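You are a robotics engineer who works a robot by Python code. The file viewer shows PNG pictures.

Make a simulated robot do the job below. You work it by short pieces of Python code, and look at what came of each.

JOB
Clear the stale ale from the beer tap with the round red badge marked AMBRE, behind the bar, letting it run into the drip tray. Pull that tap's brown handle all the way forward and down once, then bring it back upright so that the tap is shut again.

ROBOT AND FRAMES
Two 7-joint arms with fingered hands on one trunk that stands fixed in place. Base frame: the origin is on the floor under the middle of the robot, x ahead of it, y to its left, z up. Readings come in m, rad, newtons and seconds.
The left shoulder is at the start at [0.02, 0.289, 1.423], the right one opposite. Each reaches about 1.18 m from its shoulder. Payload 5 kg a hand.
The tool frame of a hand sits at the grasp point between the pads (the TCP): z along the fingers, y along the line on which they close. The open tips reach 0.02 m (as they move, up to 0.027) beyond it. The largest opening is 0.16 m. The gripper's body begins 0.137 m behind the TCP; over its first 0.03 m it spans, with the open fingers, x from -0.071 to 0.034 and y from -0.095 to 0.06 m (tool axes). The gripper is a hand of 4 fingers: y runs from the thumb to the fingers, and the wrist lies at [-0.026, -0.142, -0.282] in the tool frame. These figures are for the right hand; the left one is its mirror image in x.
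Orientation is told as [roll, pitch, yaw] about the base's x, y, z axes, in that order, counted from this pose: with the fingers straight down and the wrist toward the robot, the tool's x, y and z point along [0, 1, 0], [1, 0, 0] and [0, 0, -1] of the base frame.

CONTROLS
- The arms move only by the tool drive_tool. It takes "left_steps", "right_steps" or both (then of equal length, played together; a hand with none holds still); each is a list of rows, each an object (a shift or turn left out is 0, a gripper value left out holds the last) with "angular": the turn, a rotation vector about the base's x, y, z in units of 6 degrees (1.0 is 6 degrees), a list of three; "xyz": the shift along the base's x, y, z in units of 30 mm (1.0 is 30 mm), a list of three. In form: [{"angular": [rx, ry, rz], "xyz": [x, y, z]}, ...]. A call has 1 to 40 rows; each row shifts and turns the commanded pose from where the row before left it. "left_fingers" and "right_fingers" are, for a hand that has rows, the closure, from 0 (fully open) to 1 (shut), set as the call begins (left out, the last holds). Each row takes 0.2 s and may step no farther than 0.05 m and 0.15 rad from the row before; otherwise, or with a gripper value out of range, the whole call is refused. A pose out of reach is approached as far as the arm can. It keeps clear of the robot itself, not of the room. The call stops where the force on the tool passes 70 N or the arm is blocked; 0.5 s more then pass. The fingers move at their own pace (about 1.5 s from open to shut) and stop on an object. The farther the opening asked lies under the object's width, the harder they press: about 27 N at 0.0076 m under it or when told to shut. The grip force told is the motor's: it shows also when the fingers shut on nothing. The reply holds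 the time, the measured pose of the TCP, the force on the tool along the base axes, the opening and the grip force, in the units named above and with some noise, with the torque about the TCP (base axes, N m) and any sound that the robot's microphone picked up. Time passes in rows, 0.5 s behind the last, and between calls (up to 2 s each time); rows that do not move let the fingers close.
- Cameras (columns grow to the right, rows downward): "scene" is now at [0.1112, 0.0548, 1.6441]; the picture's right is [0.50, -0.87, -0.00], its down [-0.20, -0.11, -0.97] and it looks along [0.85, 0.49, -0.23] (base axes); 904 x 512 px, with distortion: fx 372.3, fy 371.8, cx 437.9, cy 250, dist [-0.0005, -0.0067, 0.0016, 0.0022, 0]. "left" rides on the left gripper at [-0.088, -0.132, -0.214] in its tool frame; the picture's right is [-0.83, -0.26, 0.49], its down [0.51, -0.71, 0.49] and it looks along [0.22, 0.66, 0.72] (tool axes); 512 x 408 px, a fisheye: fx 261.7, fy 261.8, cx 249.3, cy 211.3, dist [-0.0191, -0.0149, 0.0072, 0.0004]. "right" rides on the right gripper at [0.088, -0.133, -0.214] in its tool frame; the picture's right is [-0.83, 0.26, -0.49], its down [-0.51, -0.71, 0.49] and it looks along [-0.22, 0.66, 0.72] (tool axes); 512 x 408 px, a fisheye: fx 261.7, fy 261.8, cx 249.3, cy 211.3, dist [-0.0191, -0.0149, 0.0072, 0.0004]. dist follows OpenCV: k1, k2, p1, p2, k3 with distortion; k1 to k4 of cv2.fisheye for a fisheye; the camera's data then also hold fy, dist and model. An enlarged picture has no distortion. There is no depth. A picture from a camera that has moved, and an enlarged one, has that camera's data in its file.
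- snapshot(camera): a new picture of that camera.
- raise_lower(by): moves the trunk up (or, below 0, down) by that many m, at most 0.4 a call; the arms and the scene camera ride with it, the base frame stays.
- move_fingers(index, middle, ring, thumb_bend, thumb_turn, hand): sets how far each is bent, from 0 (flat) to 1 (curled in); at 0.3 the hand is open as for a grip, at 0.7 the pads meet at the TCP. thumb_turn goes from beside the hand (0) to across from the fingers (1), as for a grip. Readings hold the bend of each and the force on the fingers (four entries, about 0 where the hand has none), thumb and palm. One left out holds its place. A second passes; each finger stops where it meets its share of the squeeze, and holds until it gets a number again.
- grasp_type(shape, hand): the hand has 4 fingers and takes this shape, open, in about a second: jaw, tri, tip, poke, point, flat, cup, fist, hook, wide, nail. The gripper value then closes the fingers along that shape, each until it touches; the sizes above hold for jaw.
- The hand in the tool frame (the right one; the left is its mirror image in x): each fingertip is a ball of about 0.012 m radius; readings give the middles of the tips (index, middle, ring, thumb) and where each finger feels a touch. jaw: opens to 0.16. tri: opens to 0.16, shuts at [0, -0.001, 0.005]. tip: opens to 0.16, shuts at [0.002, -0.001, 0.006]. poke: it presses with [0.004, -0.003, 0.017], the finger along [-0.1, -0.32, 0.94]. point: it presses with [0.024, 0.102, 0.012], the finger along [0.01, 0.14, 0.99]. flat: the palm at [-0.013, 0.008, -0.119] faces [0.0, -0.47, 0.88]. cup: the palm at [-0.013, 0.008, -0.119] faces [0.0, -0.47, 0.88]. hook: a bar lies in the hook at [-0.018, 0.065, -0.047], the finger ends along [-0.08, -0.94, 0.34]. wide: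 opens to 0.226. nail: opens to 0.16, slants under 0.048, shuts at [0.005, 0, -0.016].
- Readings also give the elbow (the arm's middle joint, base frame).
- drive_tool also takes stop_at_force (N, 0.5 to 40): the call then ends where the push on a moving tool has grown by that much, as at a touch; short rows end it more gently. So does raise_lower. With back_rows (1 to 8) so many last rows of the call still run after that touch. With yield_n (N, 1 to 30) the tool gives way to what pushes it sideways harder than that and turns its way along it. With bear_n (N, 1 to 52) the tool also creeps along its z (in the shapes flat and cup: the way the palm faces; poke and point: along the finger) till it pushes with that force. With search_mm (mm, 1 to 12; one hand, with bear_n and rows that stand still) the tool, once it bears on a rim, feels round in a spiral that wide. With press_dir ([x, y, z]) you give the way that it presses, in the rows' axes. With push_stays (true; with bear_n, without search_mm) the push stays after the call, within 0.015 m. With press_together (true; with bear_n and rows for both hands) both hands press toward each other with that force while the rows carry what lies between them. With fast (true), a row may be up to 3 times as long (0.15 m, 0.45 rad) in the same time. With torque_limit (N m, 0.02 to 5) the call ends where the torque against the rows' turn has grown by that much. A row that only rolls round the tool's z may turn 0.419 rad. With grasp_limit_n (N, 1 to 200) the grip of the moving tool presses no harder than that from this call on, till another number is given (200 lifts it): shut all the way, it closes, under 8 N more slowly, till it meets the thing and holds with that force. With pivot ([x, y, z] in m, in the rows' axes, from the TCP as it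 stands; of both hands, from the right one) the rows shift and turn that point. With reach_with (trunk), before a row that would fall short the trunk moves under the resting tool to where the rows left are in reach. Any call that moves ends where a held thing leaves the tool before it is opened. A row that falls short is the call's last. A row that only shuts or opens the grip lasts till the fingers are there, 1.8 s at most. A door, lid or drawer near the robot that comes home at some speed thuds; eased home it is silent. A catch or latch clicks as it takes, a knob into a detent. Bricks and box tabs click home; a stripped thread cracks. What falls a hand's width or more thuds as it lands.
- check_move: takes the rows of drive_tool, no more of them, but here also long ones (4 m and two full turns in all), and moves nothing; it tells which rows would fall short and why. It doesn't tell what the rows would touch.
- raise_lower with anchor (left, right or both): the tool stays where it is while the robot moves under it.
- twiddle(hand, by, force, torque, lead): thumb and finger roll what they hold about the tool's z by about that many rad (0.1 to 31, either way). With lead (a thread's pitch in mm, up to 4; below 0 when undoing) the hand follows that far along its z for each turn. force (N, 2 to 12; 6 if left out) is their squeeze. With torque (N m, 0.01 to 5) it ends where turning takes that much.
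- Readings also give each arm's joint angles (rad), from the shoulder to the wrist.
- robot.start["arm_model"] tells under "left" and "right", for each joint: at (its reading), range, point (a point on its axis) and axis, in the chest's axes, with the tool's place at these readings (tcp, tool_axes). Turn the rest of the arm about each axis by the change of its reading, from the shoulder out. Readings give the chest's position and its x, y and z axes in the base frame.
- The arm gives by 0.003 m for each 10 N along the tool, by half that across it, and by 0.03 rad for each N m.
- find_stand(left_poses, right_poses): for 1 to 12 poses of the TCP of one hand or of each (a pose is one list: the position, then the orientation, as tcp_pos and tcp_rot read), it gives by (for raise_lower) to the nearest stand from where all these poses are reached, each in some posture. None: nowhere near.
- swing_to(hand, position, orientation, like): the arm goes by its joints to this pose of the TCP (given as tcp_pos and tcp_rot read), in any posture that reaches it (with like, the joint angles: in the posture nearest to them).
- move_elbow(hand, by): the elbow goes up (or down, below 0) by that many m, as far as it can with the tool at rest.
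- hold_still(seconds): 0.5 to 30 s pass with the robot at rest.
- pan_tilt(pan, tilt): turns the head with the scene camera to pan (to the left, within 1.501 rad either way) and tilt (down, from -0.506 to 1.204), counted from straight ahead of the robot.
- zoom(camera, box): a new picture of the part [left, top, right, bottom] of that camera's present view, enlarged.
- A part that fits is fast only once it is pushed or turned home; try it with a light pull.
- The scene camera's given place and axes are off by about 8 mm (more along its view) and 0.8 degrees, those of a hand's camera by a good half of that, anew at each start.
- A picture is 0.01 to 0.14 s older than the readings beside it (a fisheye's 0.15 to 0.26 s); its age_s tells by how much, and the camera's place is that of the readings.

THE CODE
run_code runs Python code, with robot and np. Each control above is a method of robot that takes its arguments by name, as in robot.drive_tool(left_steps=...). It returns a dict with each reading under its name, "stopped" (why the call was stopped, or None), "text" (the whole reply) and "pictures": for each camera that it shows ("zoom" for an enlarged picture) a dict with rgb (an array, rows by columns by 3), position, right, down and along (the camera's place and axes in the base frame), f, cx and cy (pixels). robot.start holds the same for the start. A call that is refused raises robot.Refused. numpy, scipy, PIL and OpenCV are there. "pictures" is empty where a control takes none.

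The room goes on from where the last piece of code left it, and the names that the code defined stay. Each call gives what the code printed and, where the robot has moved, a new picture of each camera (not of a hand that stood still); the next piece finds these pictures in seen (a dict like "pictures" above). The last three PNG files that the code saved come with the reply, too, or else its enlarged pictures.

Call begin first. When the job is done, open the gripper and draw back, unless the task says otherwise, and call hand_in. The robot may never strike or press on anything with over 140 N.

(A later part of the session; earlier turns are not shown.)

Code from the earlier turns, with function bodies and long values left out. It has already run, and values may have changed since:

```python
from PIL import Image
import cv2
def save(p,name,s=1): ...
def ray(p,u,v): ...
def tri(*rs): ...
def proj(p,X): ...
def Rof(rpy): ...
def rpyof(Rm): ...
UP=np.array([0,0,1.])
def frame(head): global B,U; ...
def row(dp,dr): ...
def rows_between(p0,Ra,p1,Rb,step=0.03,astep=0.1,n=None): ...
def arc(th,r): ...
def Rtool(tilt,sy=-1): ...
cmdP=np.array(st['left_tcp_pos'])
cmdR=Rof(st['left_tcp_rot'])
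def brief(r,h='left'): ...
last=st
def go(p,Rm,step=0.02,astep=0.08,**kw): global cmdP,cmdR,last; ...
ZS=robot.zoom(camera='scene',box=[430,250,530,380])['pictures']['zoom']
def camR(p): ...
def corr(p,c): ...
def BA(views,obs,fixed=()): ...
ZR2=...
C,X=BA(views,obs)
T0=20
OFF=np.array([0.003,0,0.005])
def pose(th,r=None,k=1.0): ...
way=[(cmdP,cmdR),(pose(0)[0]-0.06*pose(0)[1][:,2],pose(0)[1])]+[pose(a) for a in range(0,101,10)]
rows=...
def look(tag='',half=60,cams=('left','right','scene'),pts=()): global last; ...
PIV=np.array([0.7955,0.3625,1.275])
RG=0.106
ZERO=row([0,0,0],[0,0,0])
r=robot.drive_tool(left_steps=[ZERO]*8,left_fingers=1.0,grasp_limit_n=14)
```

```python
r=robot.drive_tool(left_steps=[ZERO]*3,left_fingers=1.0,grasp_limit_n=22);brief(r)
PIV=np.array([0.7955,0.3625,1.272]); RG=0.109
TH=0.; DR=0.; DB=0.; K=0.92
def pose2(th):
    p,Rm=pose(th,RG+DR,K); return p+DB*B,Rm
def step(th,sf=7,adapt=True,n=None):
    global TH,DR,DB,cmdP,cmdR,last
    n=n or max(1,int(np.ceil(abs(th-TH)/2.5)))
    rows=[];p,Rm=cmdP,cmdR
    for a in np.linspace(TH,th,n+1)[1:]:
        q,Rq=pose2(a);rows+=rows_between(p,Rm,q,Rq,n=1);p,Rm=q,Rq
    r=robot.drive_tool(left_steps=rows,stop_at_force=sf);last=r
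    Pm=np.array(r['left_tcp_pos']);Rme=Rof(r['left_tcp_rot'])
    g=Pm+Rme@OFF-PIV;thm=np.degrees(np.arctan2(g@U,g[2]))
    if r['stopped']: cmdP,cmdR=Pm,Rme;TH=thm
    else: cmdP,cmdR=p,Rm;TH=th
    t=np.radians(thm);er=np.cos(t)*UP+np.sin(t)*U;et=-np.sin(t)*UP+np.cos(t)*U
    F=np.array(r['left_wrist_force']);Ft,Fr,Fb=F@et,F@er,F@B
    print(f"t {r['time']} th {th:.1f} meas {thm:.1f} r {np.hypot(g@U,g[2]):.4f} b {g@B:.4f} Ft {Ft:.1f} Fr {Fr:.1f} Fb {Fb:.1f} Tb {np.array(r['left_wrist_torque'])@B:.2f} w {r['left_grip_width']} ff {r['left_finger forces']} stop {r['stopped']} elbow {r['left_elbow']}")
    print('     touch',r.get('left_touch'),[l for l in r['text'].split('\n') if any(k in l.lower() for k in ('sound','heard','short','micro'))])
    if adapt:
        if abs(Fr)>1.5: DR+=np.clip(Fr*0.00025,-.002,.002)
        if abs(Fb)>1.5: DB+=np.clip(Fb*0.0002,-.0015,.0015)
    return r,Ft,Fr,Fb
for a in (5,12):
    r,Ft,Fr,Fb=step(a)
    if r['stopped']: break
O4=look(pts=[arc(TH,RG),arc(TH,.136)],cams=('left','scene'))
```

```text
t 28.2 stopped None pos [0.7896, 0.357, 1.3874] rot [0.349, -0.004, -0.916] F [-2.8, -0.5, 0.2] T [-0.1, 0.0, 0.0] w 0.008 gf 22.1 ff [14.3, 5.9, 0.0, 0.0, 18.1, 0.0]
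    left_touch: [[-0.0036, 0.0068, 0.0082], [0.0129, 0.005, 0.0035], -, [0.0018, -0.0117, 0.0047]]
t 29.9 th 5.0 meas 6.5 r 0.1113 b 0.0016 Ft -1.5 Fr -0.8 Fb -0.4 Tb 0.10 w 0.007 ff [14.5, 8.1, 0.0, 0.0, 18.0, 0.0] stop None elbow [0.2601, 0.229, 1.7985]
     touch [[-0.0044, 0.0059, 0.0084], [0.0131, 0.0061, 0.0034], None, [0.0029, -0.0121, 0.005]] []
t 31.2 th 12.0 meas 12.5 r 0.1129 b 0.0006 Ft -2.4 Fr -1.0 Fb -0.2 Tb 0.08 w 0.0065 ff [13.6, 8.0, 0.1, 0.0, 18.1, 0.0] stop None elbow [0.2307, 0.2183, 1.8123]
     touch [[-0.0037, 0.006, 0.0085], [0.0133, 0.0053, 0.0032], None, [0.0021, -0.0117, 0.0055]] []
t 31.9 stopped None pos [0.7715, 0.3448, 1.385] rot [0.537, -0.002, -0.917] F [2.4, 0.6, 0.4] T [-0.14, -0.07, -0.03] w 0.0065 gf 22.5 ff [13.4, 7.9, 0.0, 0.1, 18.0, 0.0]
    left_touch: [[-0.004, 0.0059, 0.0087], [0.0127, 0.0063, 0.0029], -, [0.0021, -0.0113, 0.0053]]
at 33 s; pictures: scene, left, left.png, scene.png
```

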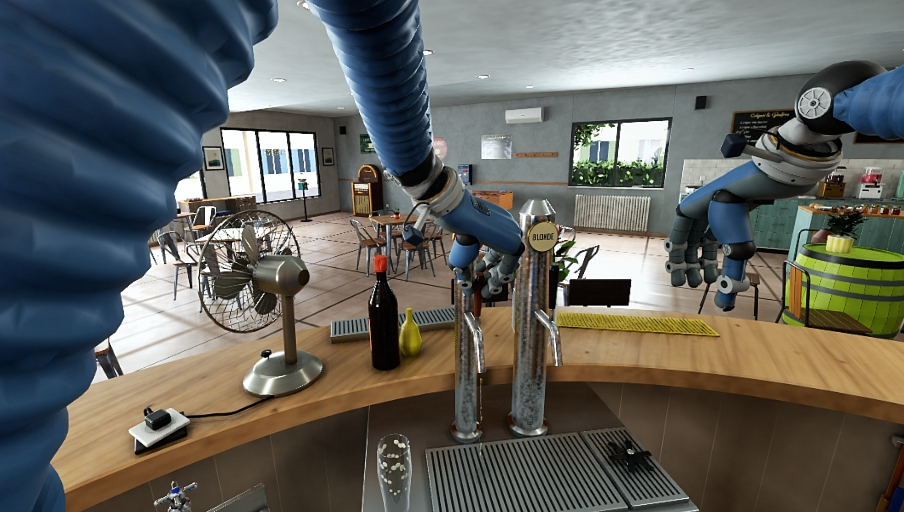

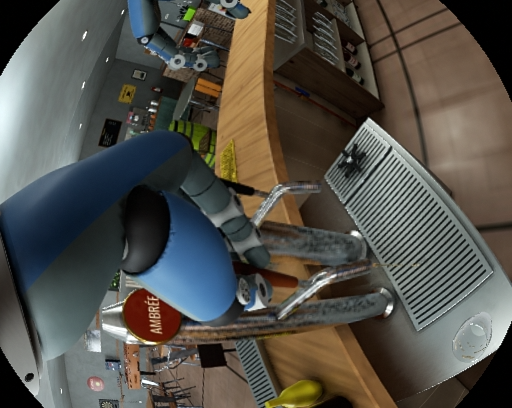

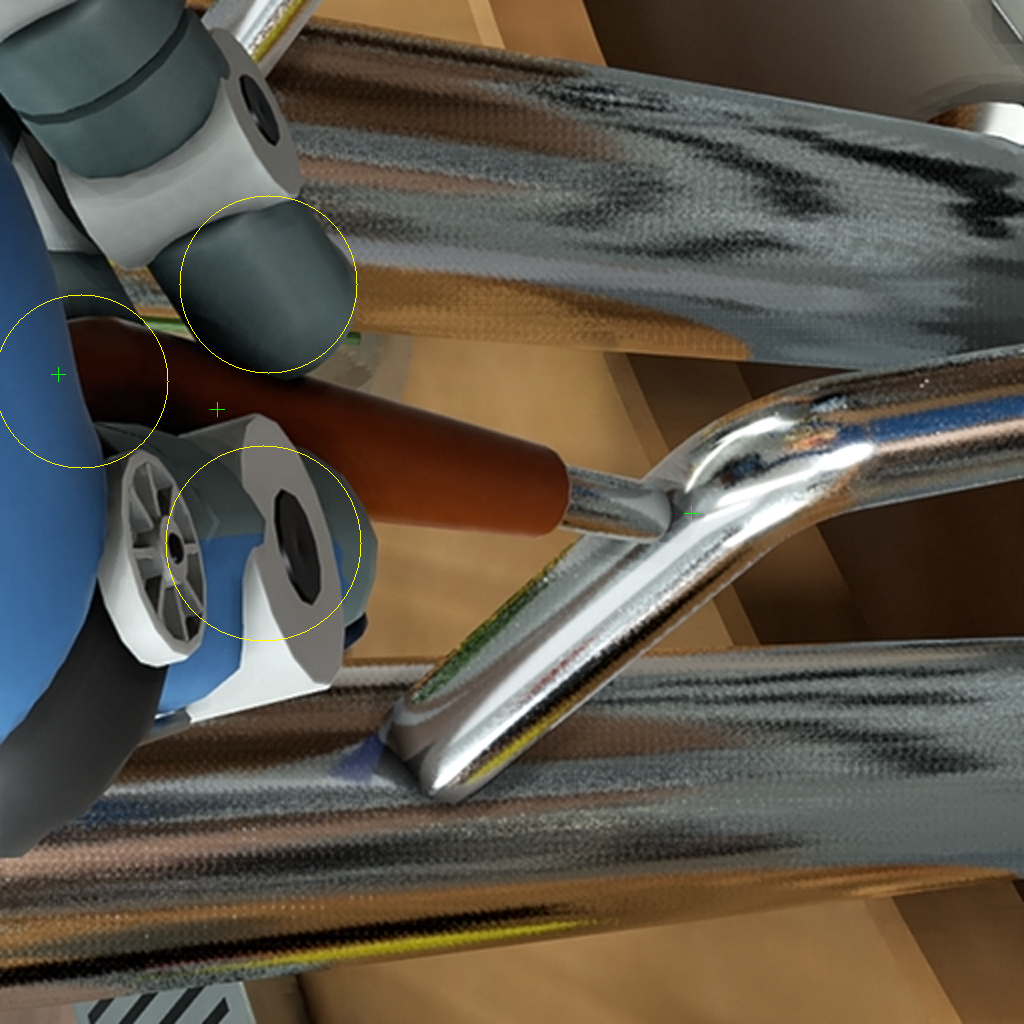

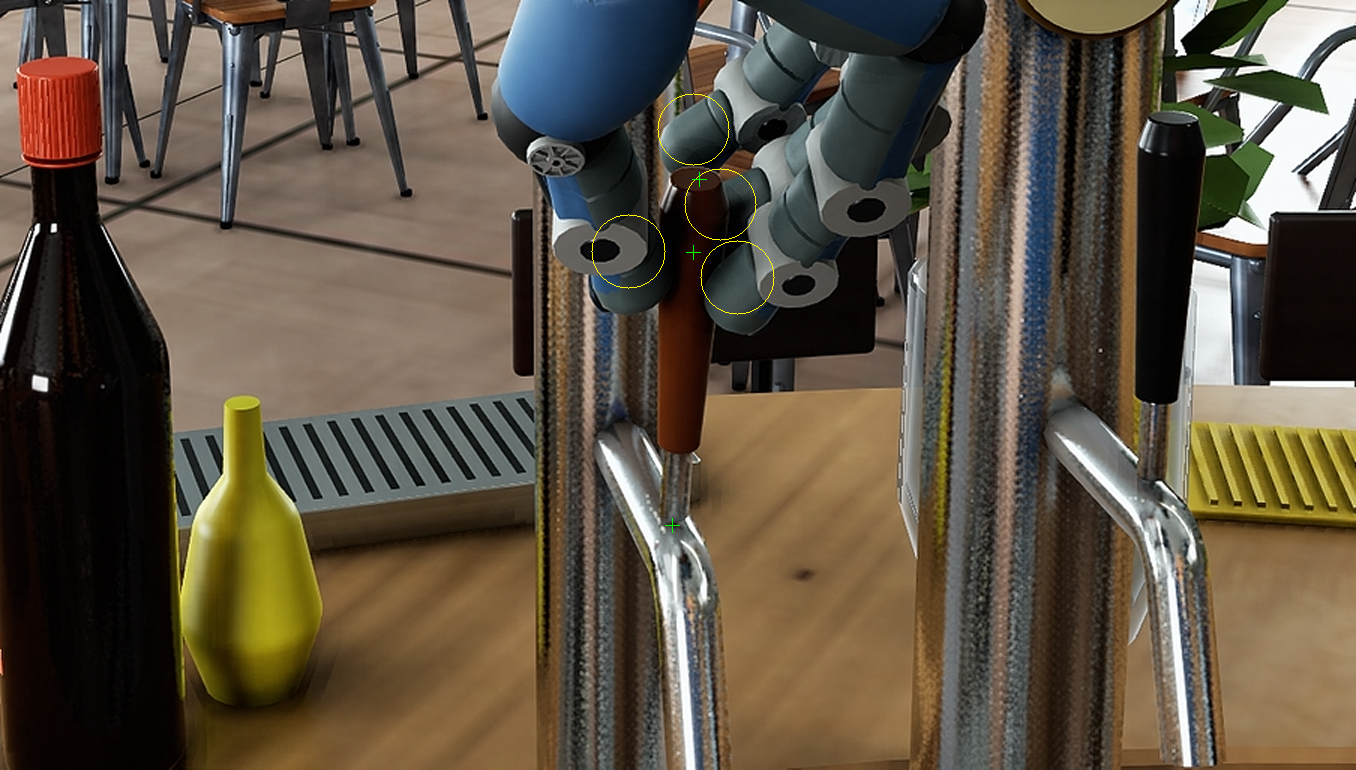

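```python
for a in (24,35,45,54,62,70,78,85,91,96):
    r,Ft,Fr,Fb=step(a,sf=6)
    if r['stopped'] or Ft<-6.5 or abs(Fr)>10 or abs(Fb)>10 or r['left_finger forces'][4]<5: break
O5=look(pts=[arc(TH,RG),arc(TH,.136)])
```

```text
t 36.9 th 24.0 meas 24.5 r 0.1125 b -0.0004 Ft -3.1 Fr -1.6 Fb 0.8 Tb 0.02 w 0.0065 ff [12.2, 6.7, 0.0, 0.0, 17.9, 0.1] stop None elbow [0.1916, 0.215, 1.8305]
     touch [[-0.0045, 0.0042, 0.0075], [0.0131, 0.0063, 0.0022], None, [0.0025, -0.0124, 0.004]] []
t 38.5 th 35.0 meas 35.0 r 0.1127 b -0.0008 Ft -3.1 Fr -2.0 Fb -0.4 Tb 0.00 w 0.0052 ff [13.8, 7.4, 0.0, 0.0, 17.4, 0.0] stop None elbow [0.1866, 0.1455, 1.8136]
     touch [[-0.0051, 0.0049, 0.0076], [0.0131, 0.0058, 0.0028], None, [0.0015, -0.0106, 0.0053]] []
t 40.0 th 45.0 meas 44.3 r 0.1116 b 0.0005 Ft -3.0 Fr -2.5 Fb 2.1 Tb -0.06 w 0.0052 ff [12.7, 7.2, 0.0, 0.0, 17.7, 0.0] stop None elbow [0.1882, 0.1138, 1.8001]
     touch [[-0.0055, 0.0045, 0.0083], [0.0124, 0.0064, 0.0028], None, [0.0024, -0.0108, 0.0051]] []
t 41.7 th 54.0 meas 50.3 r 0.1119 b 0.0015 Ft -1.1 Fr -1.0 Fb -0.1 Tb 0.03 w 0.0051 ff [14.5, 7.6, 0.0, 0.0, 17.7, 0.0] stop stopped in row 4 (left hand): the force on the tool changed by as much as was asked; the commanded pose now lies on the row's line, as far along as the tool got elbow [0.2047, 0.1173, 1.7979]
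     touch [[-0.0056, 0.0053, 0.0078], [0.0138, 0.0052, 0.0032], None, [0.002, -0.0107, 0.0048]] []
t 42.3 stopped None pos [0.7218, 0.3077, 1.3427] rot [1.18, 0.003, -0.915] F [1.5, 1.4, 0.2] T [0.03, 0.0, -0.03] w 0.0051 gf 21.3 ff [14.5, 7.6, 0.0, 0.1, 17.3, 0.1]
    left_touch: [[-0.0052, 0.0047, 0.0083], [0.0128, 0.0057, 0.0035], -, [0.0023, -0.0107, 0.0048]]
at 42 s; pictures: scene, left, left.png, right.png, scene.png
```

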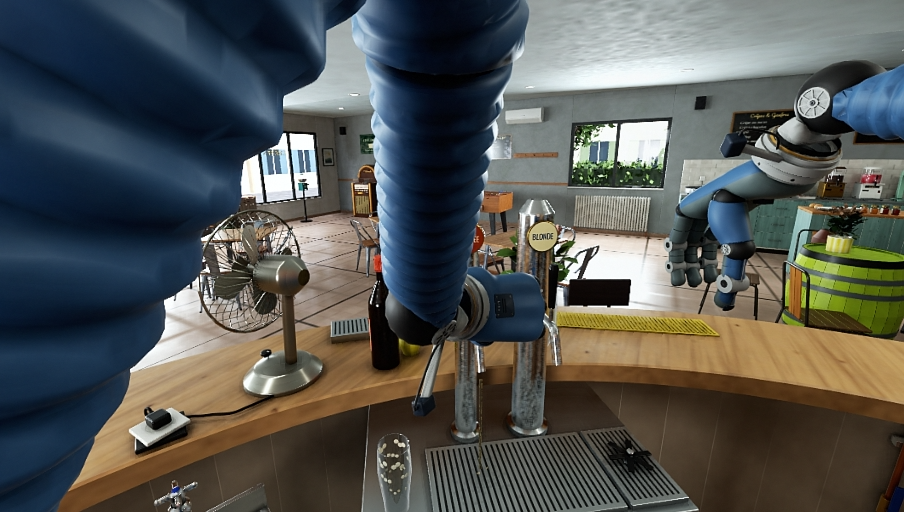

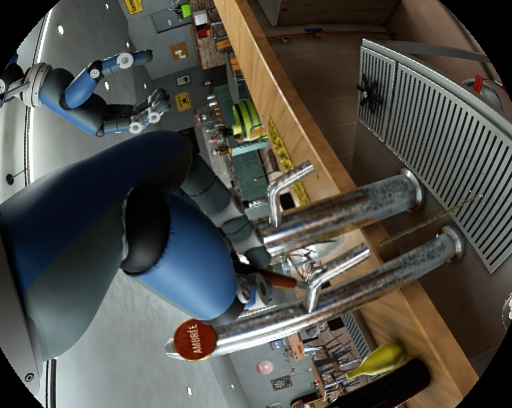

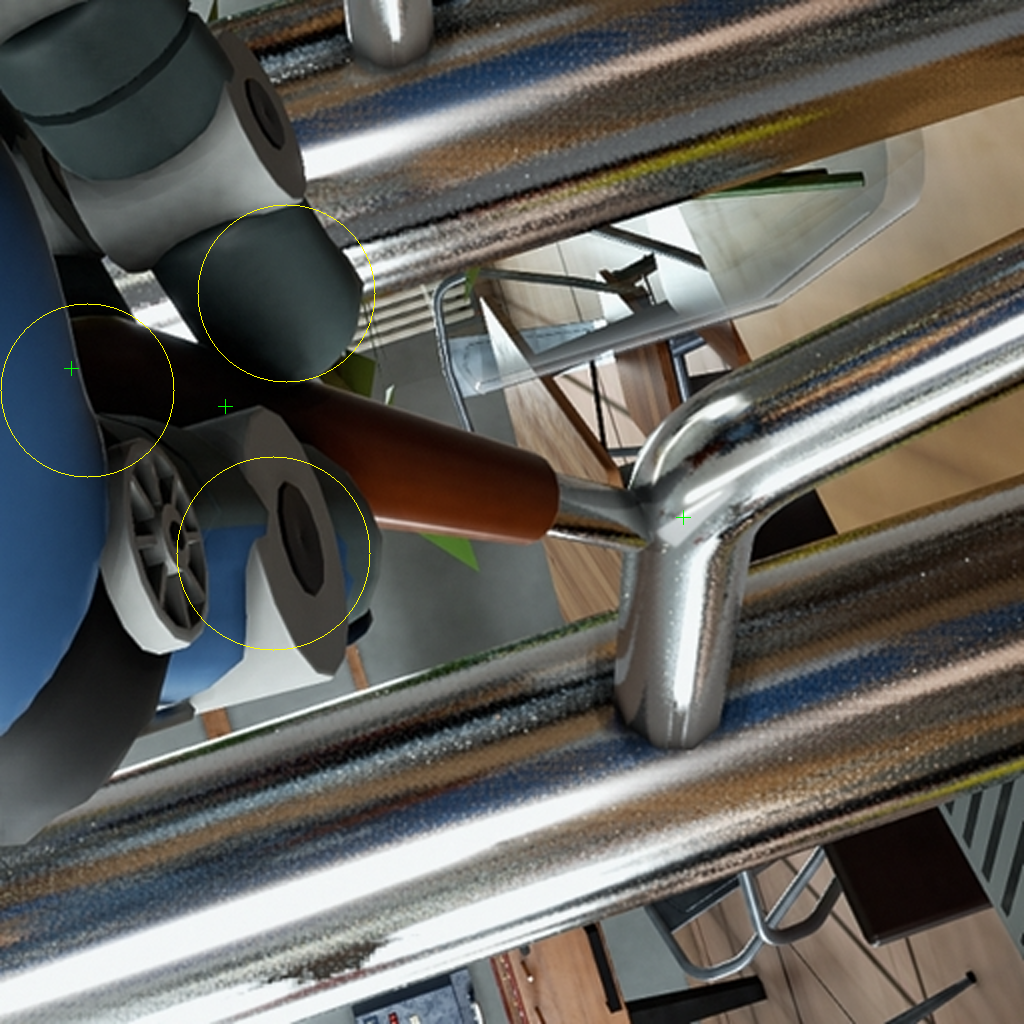

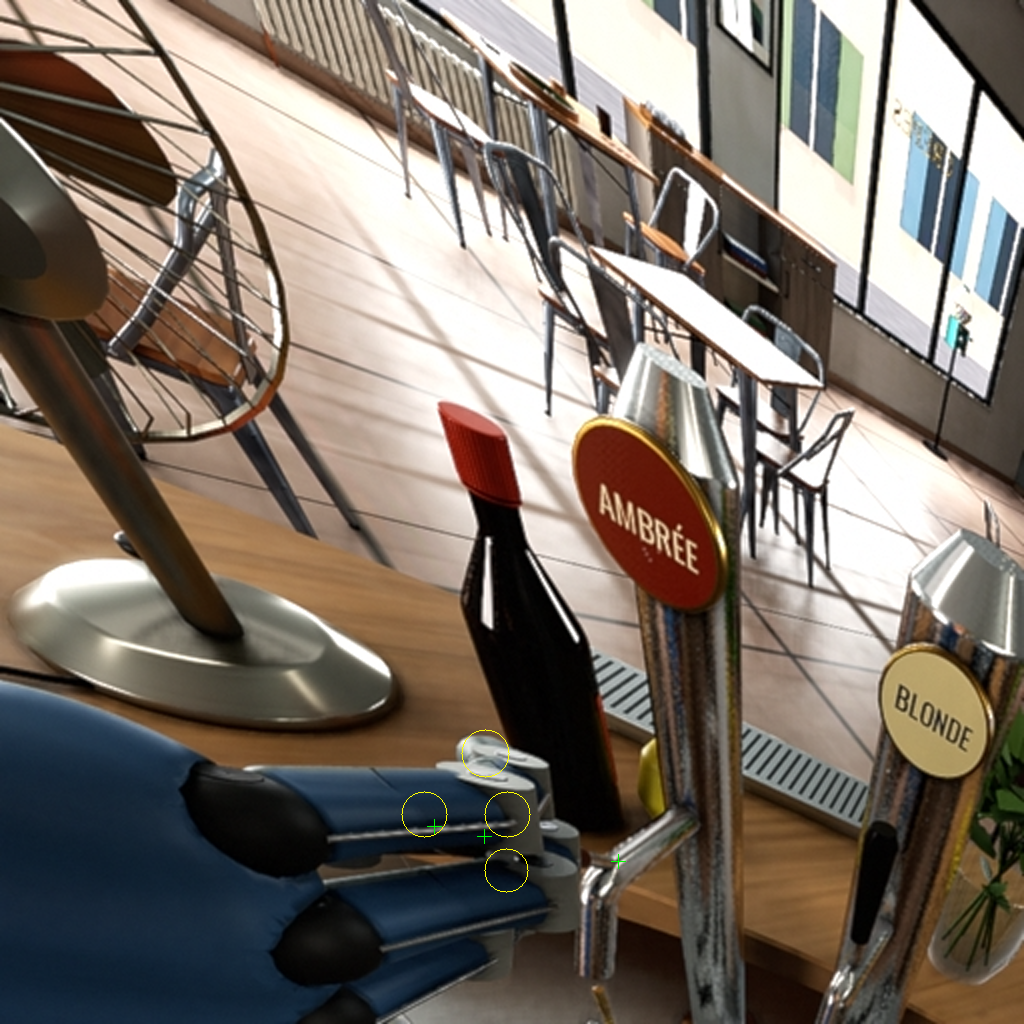

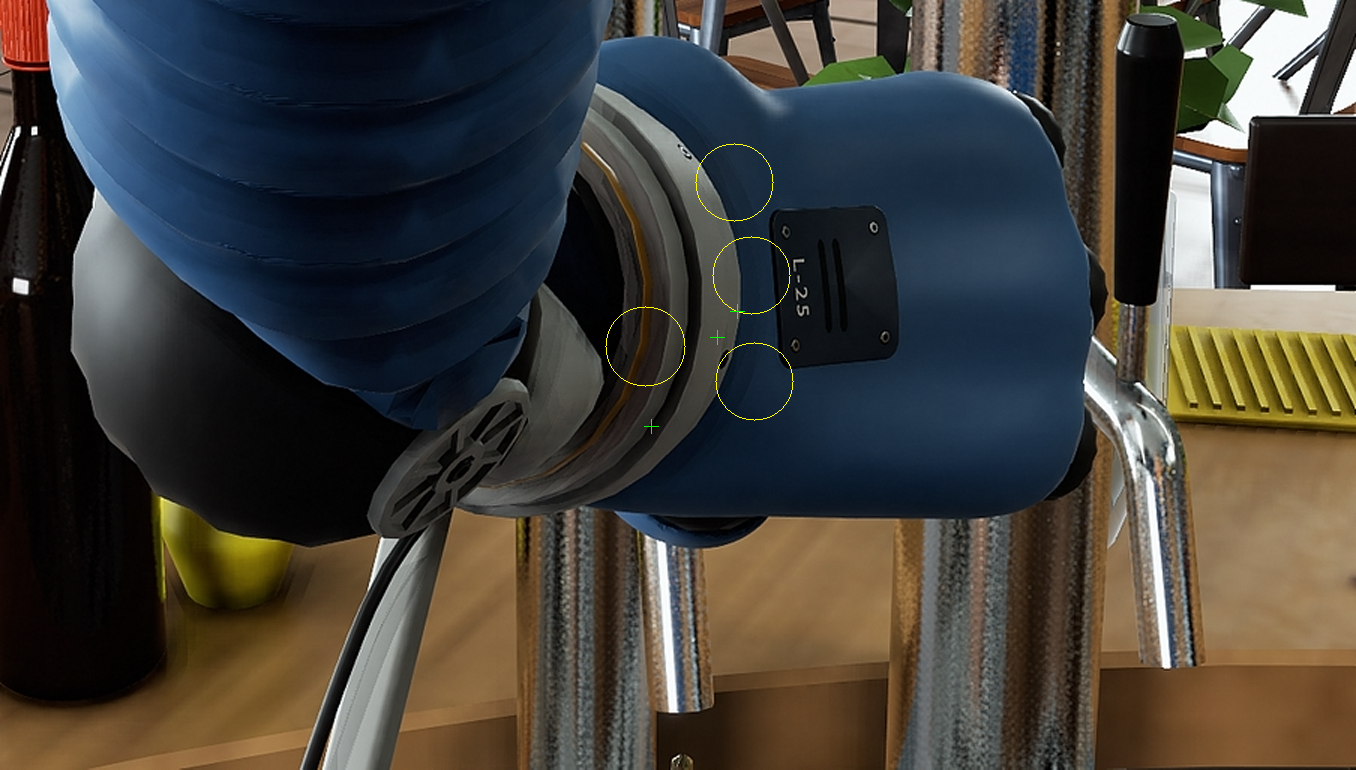

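```python
th0=TH
for a in (th0+2,th0+3.5,th0+5,th0+7,th0+10):
    r,Ft,Fr,Fb=step(a,sf=12,adapt=False,n=2)
    if r['stopped'] or Ft<-8 or abs(Fr)>10 or abs(Fb)>10 or r['left_finger forces'][4]<5: break
O6=look(pts=[arc(TH,RG),arc(TH,.136)],cams=('left',))
```

```text
t 43.2 th 52.3 meas 50.9 r 0.1118 b -0.0000 Ft -7.9 Fr 8.2 Fb 3.2 Tb -0.06 w 0.0055 ff [11.7, 12.2, 0.0, 0.0, 21.0, 0.1] stop None elbow [0.205, 0.1361, 1.8013]
     touch [[-0.0039, 0.0038, 0.0081], [0.0138, 0.006, 0.0028], None, [0.0024, -0.0112, 0.0053]] []
t 44.1 th 53.8 meas 50.9 r 0.1116 b -0.0001 Ft -12.4 Fr 8.7 Fb 3.1 Tb 0.01 w 0.0055 ff [11.6, 15.3, 0.0, 0.0, 20.6, 0.0] stop None elbow [0.2086, 0.1469, 1.8029]
     touch [[-0.0039, 0.0037, 0.0082], [0.0138, 0.0059, 0.0025], None, [0.0029, -0.0112, 0.0049]] []
t 44.7 stopped None pos [0.7235, 0.305, 1.3395] rot [1.212, -0.009, -0.909] F [-0.5, 3.9, 14.1] T [-0.03, 0.04, 0.04] w 0.0055 gf 21.9 ff [11.4, 16.0, 0.0, 0.1, 19.6, 0.0]
    left_touch: [[-0.0027, 0.0036, 0.0073], [0.0138, 0.0072, 0.0031], -, [0.004, -0.0108, 0.0043]]
at 45 s; pictures: scene, left.png
```

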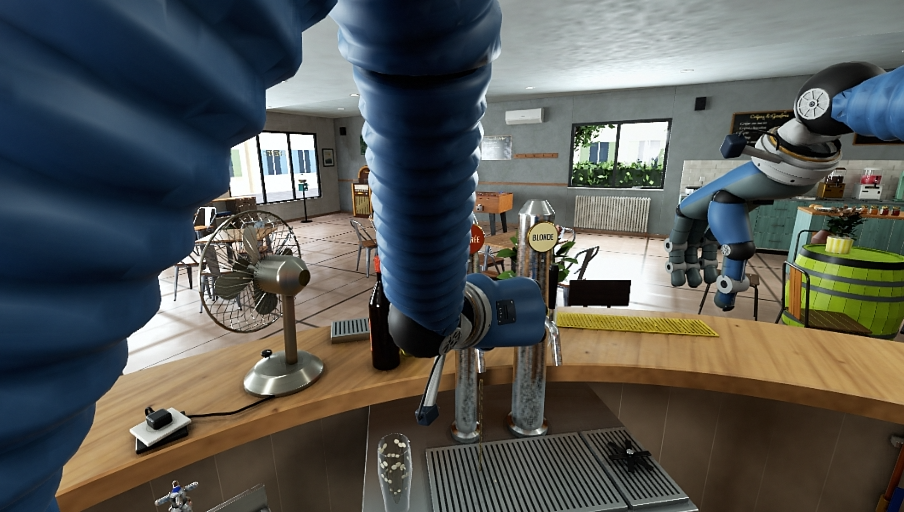

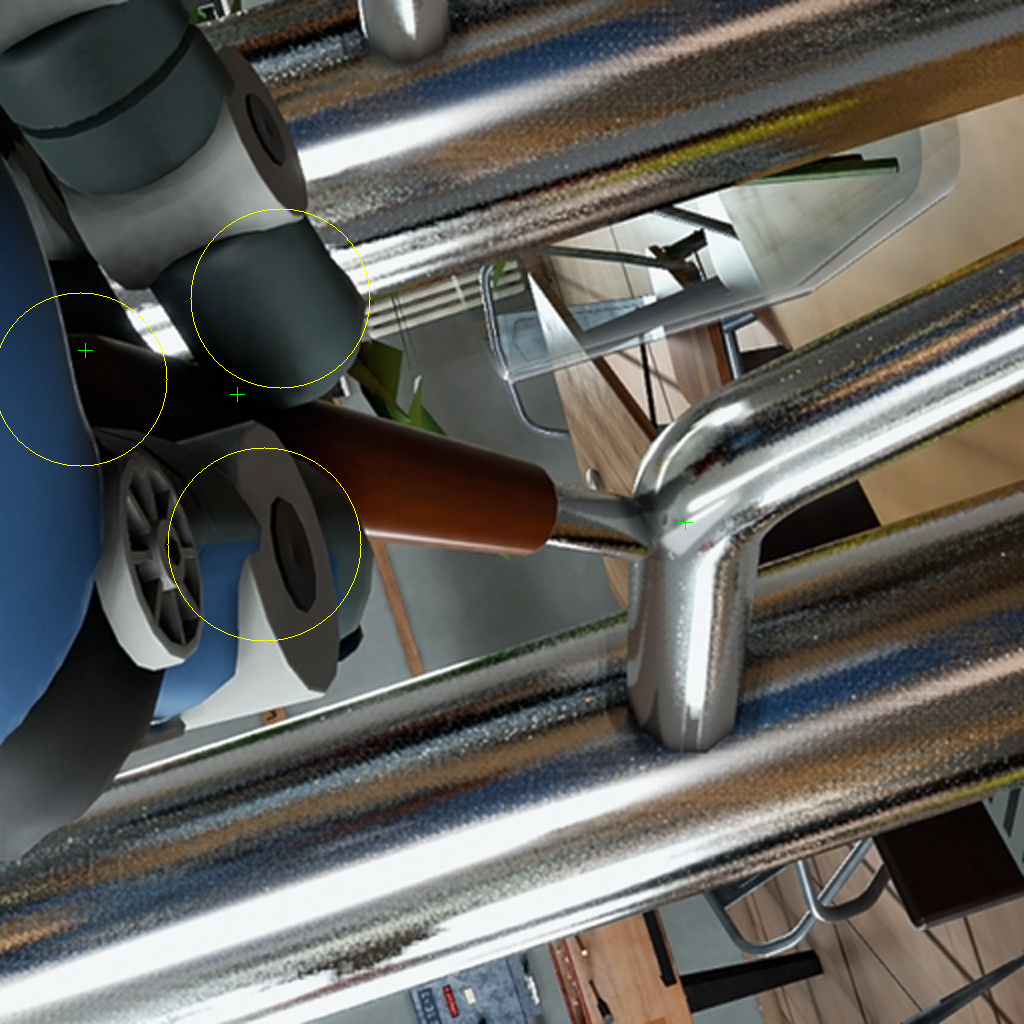

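```python
DR+=0.0015; DB+=0.0005
r,Ft,Fr,Fb=step(48,sf=20)
for a in (36,24,13,5,1,-1,-2.5,-4,-5.5):
    r,Ft,Fr,Fb=step(a,sf=9)
    if r['stopped'] or Ft>6.5 or abs(Fr)>10 or abs(Fb)>10 or r['left_finger forces'][4]<5: break
O7=look(pts=[arc(0,RG),arc(0,.136)],cams=('left','scene'))
```

```text
t 45.9 th 48.0 meas 49.9 r 0.1090 b -0.0006 Ft 1.2 Fr 0.0 Fb -3.8 Tb 0.05 w 0.0063 ff [0.0, 13.4, 0.1, 0.0, 18.6, 0.1] stop None elbow [0.196, 0.2073, 1.8279]
     touch [None, [0.0158, 0.007, 0.005], None, [0.0002, -0.0071, 0.0049]] []
t 47.8 th 36.0 meas 37.8 r 0.1091 b -0.0001 Ft 2.3 Fr 1.8 Fb -0.4 Tb 0.10 w 0.0055 ff [0.0, 15.4, 0.0, 0.1, 23.3, 0.0] stop None elbow [0.1765, 0.2976, 1.842]
     touch [None, [0.0148, 0.0069, 0.0053], None, [-0.0002, -0.0089, 0.0058]] []
t 49.4 th 24.0 meas 25.3 r 0.1095 b -0.0009 Ft 2.9 Fr 1.8 Fb -2.4 Tb 0.09 w 0.0042 ff [0.0, 16.9, 0.0, 0.0, 23.1, 0.0] stop None elbow [0.1755, 0.394, 1.8283]
     touch [None, [0.0149, 0.0071, 0.0062], None, [0.0007, -0.0083, 0.0053]] []
t 51.2 th 13.0 meas 14.2 r 0.1096 b 0.0009 Ft 2.6 Fr 0.8 Fb -1.3 Tb 0.14 w 0.0042 ff [0.0, 15.9, 0.1, 0.1, 23.3, 0.0] stop None elbow [0.1969, 0.4636, 1.7967]
     touch [None, [0.0153, 0.0073, 0.006], None, [0.0013, -0.0095, 0.0058]] []
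t 52.7 th 5.0 meas 6.9 r 0.1080 b -0.0011 Ft 3.0 Fr 0.3 Fb -1.6 Tb 0.17 w 0.0046 ff [0.0, 16.2, 0.1, 0.0, 22.0, 0.0] stop None elbow [0.2191, 0.4916, 1.7754]
     touch [None, [0.0159, 0.0066, 0.005], None, [0.0013, -0.0091, 0.0061]] []
t 54.0 th 1.0 meas 6.0 r 0.1083 b -0.0004 Ft 3.6 Fr 0.2 Fb 0.4 Tb 0.08 w 0.0053 ff [0.0, 16.0, 0.0, 0.0, 23.3, 0.1] stop stopped in row 2 (left hand): the force on the tool changed by as much as was asked; the commanded pose now lies on the row's line, as far along as the tool got elbow [0.2281, 0.4943, 1.7641]
     touch [None, [0.0161, 0.0068, 0.0053], None, [0.0021, -0.0099, 0.0063]] []
t 54.6 stopped None pos [0.783, 0.3526, 1.3832] rot [0.375, 0.001, -0.907] F [-0.9, -2.8, -0.3] T [-0.04, 0.12, 0.07] w 0.0053 gf 22.1 ff [0.0, 16.7, 0.1, 0.0, 22.3, 0.1]
    left_touch: [-, [0.0167, 0.0065, 0.0057], -, [0.0025, -0.0095, 0.0069]]
at 55 s; pictures: scene, left, left.png, scene.png
```

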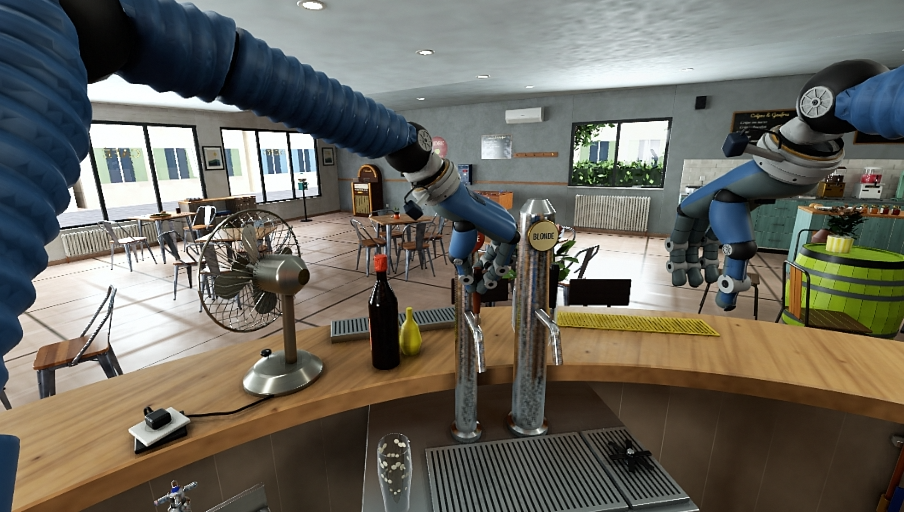

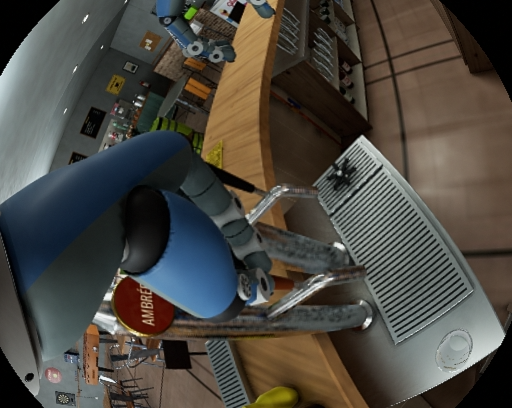

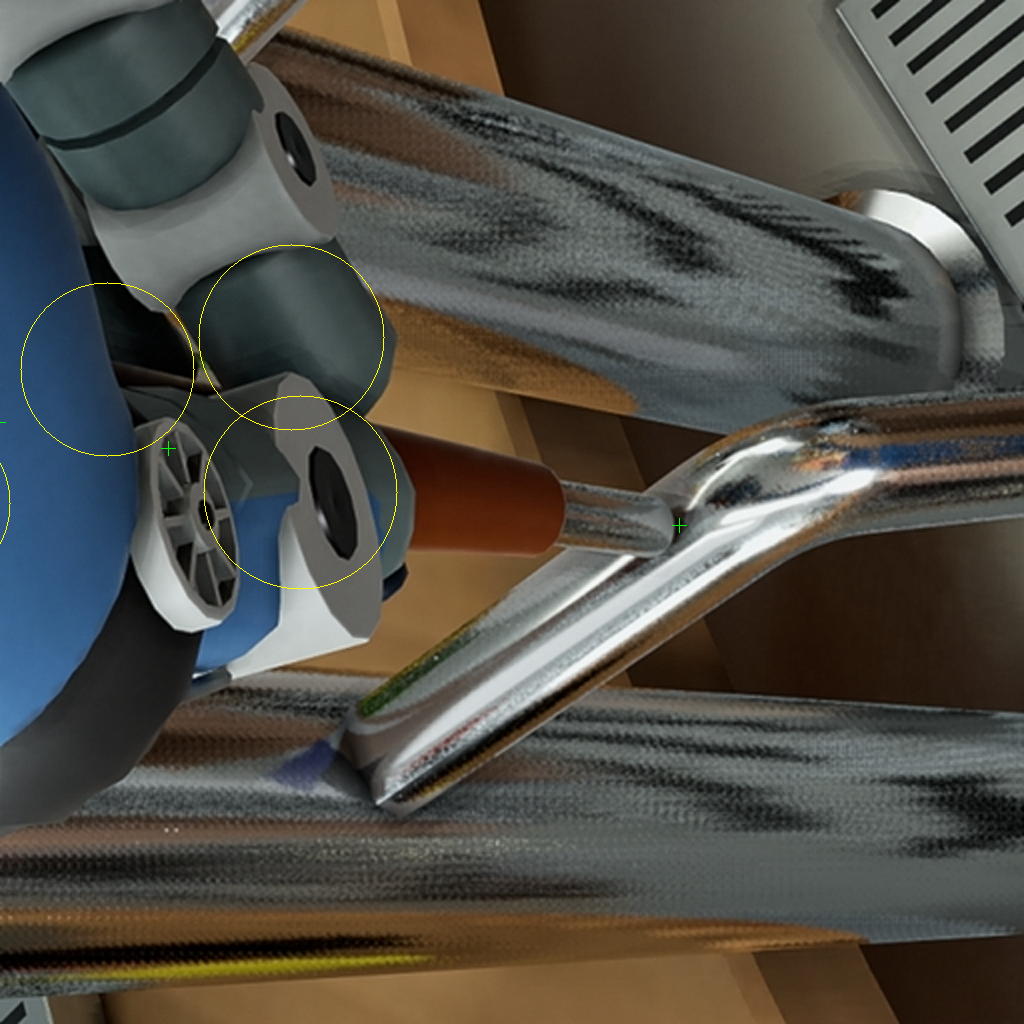

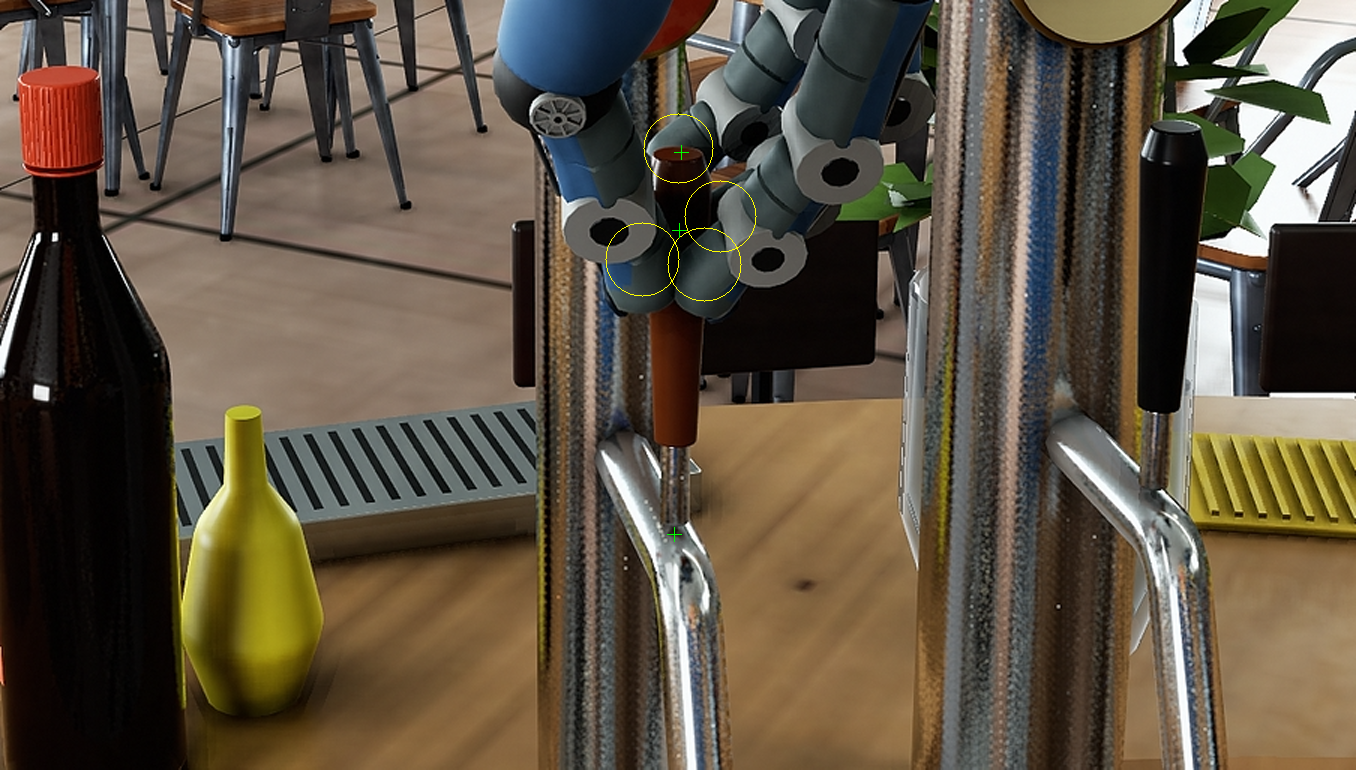

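```python
print(TH, cmdP, pose2(TH)[0])
# small straight pushes toward the tower, orientation unchanged
for i in range(3):
    r=go(cmdP-0.0012*U,cmdR,step=0.0006)
    F=np.array(r['left_wrist_force']);print('Ft',F@U,'a',(np.array(r['left_tcp_pos'])-PIV)@U)
    if F@U>7: break
```

```text
5.964044592289895 [0.7832 0.3525 1.3833] [0.78300421 0.35204941 1.38450847]
t 55.3 stopped None pos [0.7831, 0.3526, 1.3833] rot [0.375, 0.001, -0.907] F [-3.5, -3.5, 0.5] T [-0.02, 0.14, 0.04] w 0.0053 gf 22.1 ff [0.0, 16.0, 0.0, 0.0, 23.2, 0.1]
    left_touch: [-, [0.0156, 0.0068, 0.0052], -, [0.0018, -0.0087, 0.0061]]
Ft 4.908521825397604 a 0.015864828700226864
t 55.9 stopped None pos [0.7832, 0.3527, 1.3833] rot [0.375, 0.0, -0.907] F [-5.3, -4.2, -0.4] T [-0.03, 0.16, 0.07] w 0.0053 gf 22.0 ff [0.0, 15.4, 0.1, 0.0, 24.2, 0.0]
    left_touch: [-, [0.016, 0.0067, 0.0061], -, [0.0016, -0.0087, 0.0061]]
Ft 6.761744798167834 a 0.015724585219501236
t 56.6 stopped None pos [0.7833, 0.3528, 1.3833] rot [0.375, 0.001, -0.908] F [-8.6, -7.4, -0.5] T [0.0, 0.17, 0.08] w 0.0053 gf 21.5 ff [0.0, 14.7, 0.0, 0.0, 25.6, 0.0]
    left_touch: [-, [0.0165, 0.0071, 0.0049], -, [0.0021, -0.0087, 0.0056]]
Ft 11.32876514572402 a 0.015584341738775606
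at 57 s; pictures: scene
```

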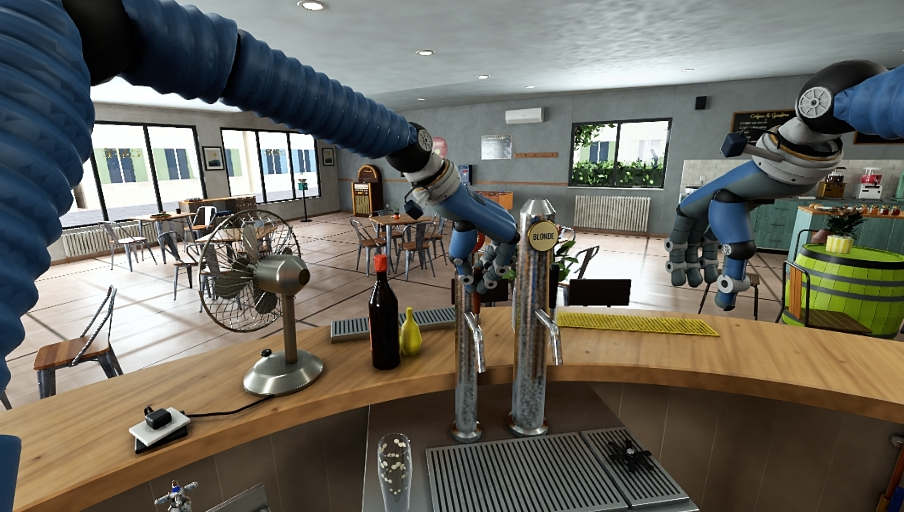

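```python
r=go(cmdP+0.0022*U,cmdR,step=0.001)
r=robot.drive_tool(left_steps=[ZERO]*6,left_fingers=0.5);brief(r);print(r['left_fingertips'])
O8=look(pts=[arc(0,RG),arc(0,.136)],cams=('left','scene'))
```

```text
t 57.3 stopped None pos [0.7832, 0.3527, 1.3833] rot [0.376, -0.001, -0.908] F [-6.5, -4.9, 0.5] T [-0.05, 0.14, 0.08] w 0.0053 gf 22.2 ff [0.0, 15.4, 0.0, 0.0, 24.6, 0.1]
    left_touch: [-, [0.0151, 0.0073, 0.005], -, [0.0017, -0.0095, 0.0064]]
t 61.3 stopped None pos [0.7826, 0.3535, 1.3836] rot [0.37, 0.001, -0.904] F [-0.1, -0.2, 0.6] T [-0.01, -0.03, 0.01] w 0.0797 gf 0.1 ff [0.0, 0.0, 0.0, 0.0, 0.0, 0.1]
[[-0.0108, 0.0522, 0.006], [0.0191, 0.0514, 0.0057], [0.0487, 0.0525, 0.0], [-0.0001, -0.0546, 0.0053]]
t 61.9 stopped None pos [0.7826, 0.3535, 1.3835] rot [0.37, 0.001, -0.904] F [-0.1, 0.5, -0.4] T [-0.02, -0.01, 0.03] w 0.0797 gf 0.0 ff [0.0, 0.0, 0.0, 0.0, 0.0, 0.0]
at 62 s; pictures: scene, left, left.png, scene.png
```

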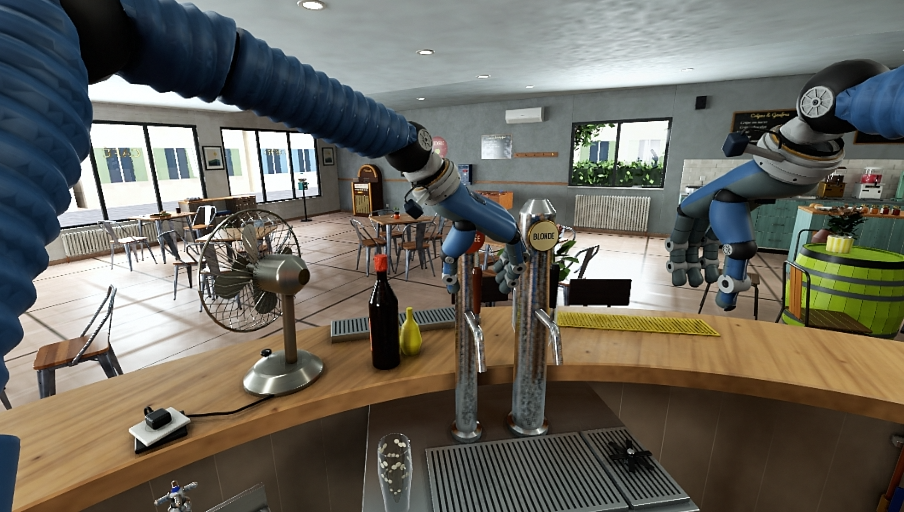

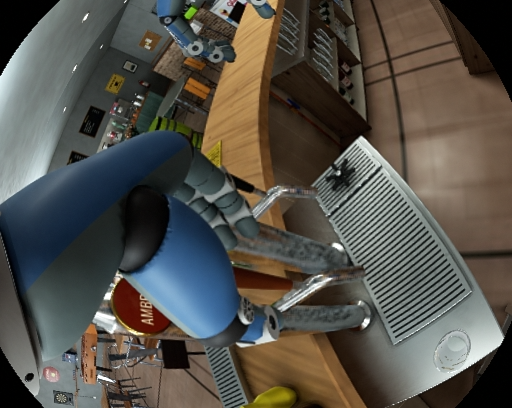

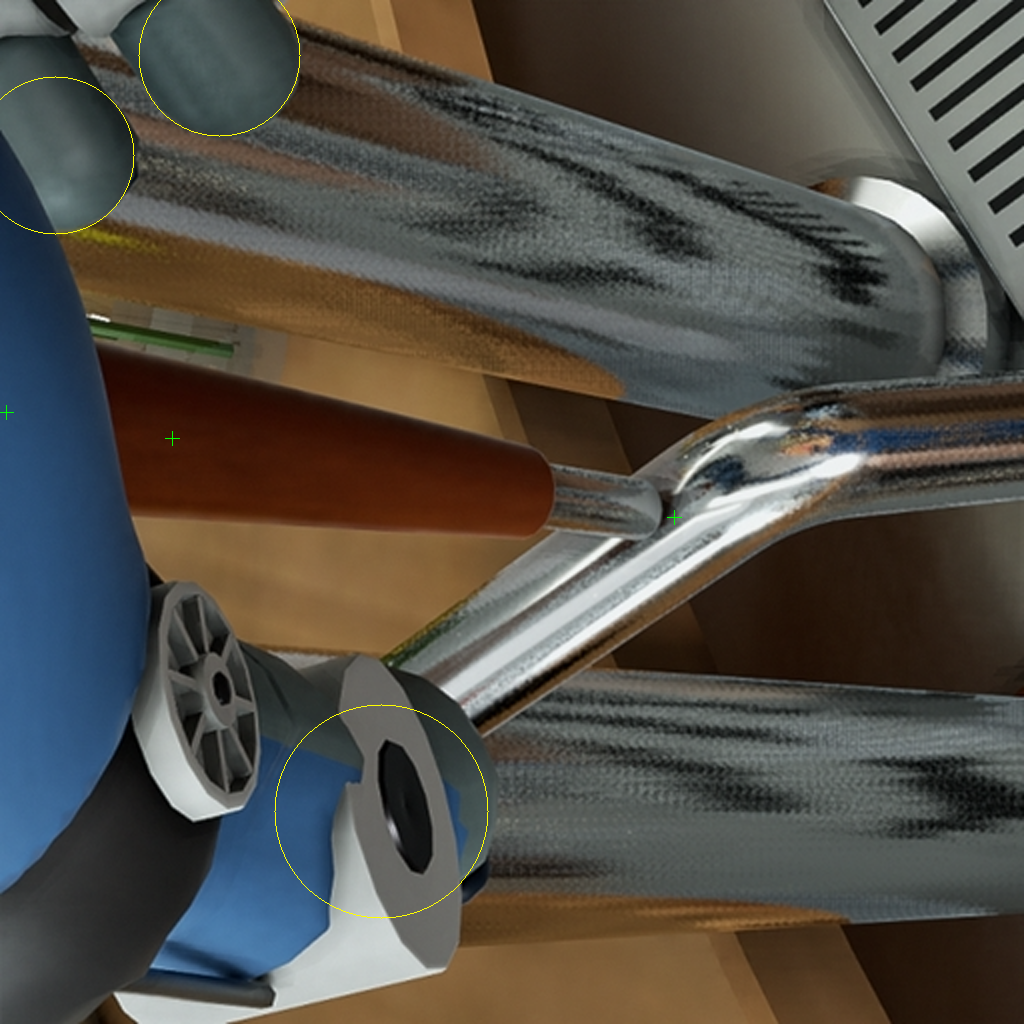

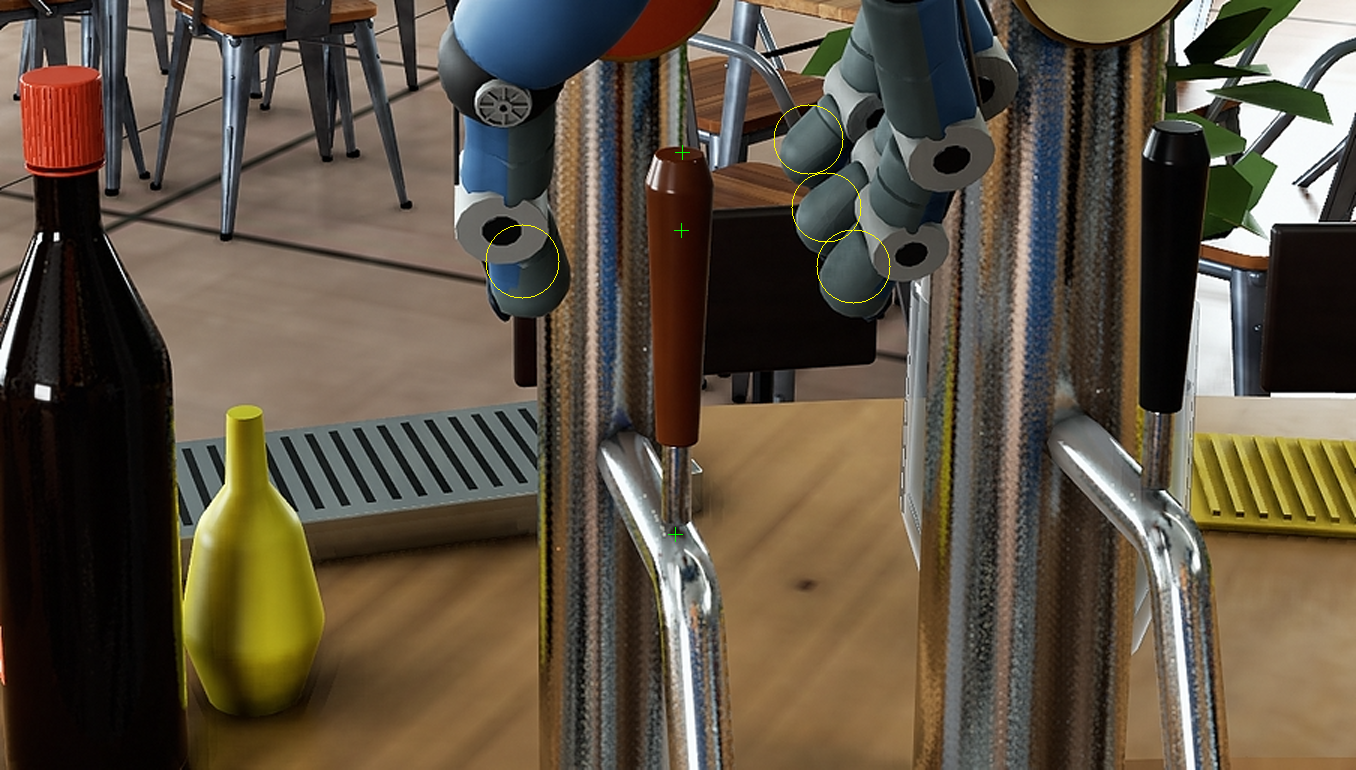

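```python
r=go(cmdP-0.08*cmdR[:,2],cmdR,step=0.01,stop_at_force=5)
assert not r['stopped']
r=go([0.7269,0.3049,1.5203],Rtool(25),step=0.015,astep=0.05)
r=go([0.62,0.42,1.57],Rof([0.1,0,-0.55]),step=0.015,astep=0.05)
r=robot.drive_tool(left_steps=[ZERO]*4,right_steps=[ZERO]*4,left_fingers=0.0,right_fingers=0.0);brief(r)
robot.hold_still(seconds=3)
ZRe=robot.zoom(camera='right',box=[0,26,124,156])['pictures']['zoom']
ZSe=robot.zoom(camera='scene',box=[430,250,530,380])['pictures']['zoom']
ZT=robot.zoom(camera='scene',box=[350,330,710,510])['pictures']['zoom']
Image.fromarray(np.hstack([ZR2['rgb'],ZRe['rgb']])).resize((1536,768)).save('cmp_r.png')
Image.fromarray(np.vstack([ZS['rgb'],ZSe['rgb']])).save('cmp_s.png')
save(ZT,'tray.png')
```

```text
t 65.9 stopped None pos [0.7632, 0.3354, 1.4579] rot [0.383, -0.001, -0.914] F [-0.6, -0.7, -0.6] T [-0.02, 0.02, 0.01] w 0.0797 gf 0.0 ff [0.0, 0.0, 0.0, 0.1, 0.1, 0.0]
t 67.7 stopped None pos [0.7286, 0.305, 1.5201] rot [0.455, 0.004, -0.922] F [0.2, 0.2, -0.1] T [-0.01, -0.02, -0.03] w 0.0797 gf 0.0 ff [0.1, 0.0, 0.0, 0.1, 0.0, 0.0]
t 70.5 stopped None pos [0.6221, 0.421, 1.5706] rot [0.119, 0.001, -0.554] F [0.1, 1.0, -0.3] T [-0.03, 0.02, 0.04] w 0.0798 gf 0.1 ff [0.0, 0.0, 0.1, 0.0, 0.0, 0.1]
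t 77.1 stopped None pos [0.6227, 0.4208, 1.5702] rot [0.119, 0.003, -0.553] F [-0.3, 0.5, -0.3] T [0.03, -0.01, -0.02] w 0.1575 gf 0.1 ff [0.0, 0.0, 0.0, 0.0, 0.0, 0.0]
at 81 s; pictures: scene, right, left, cmp_r.png, cmp_s.png, tray.png
```

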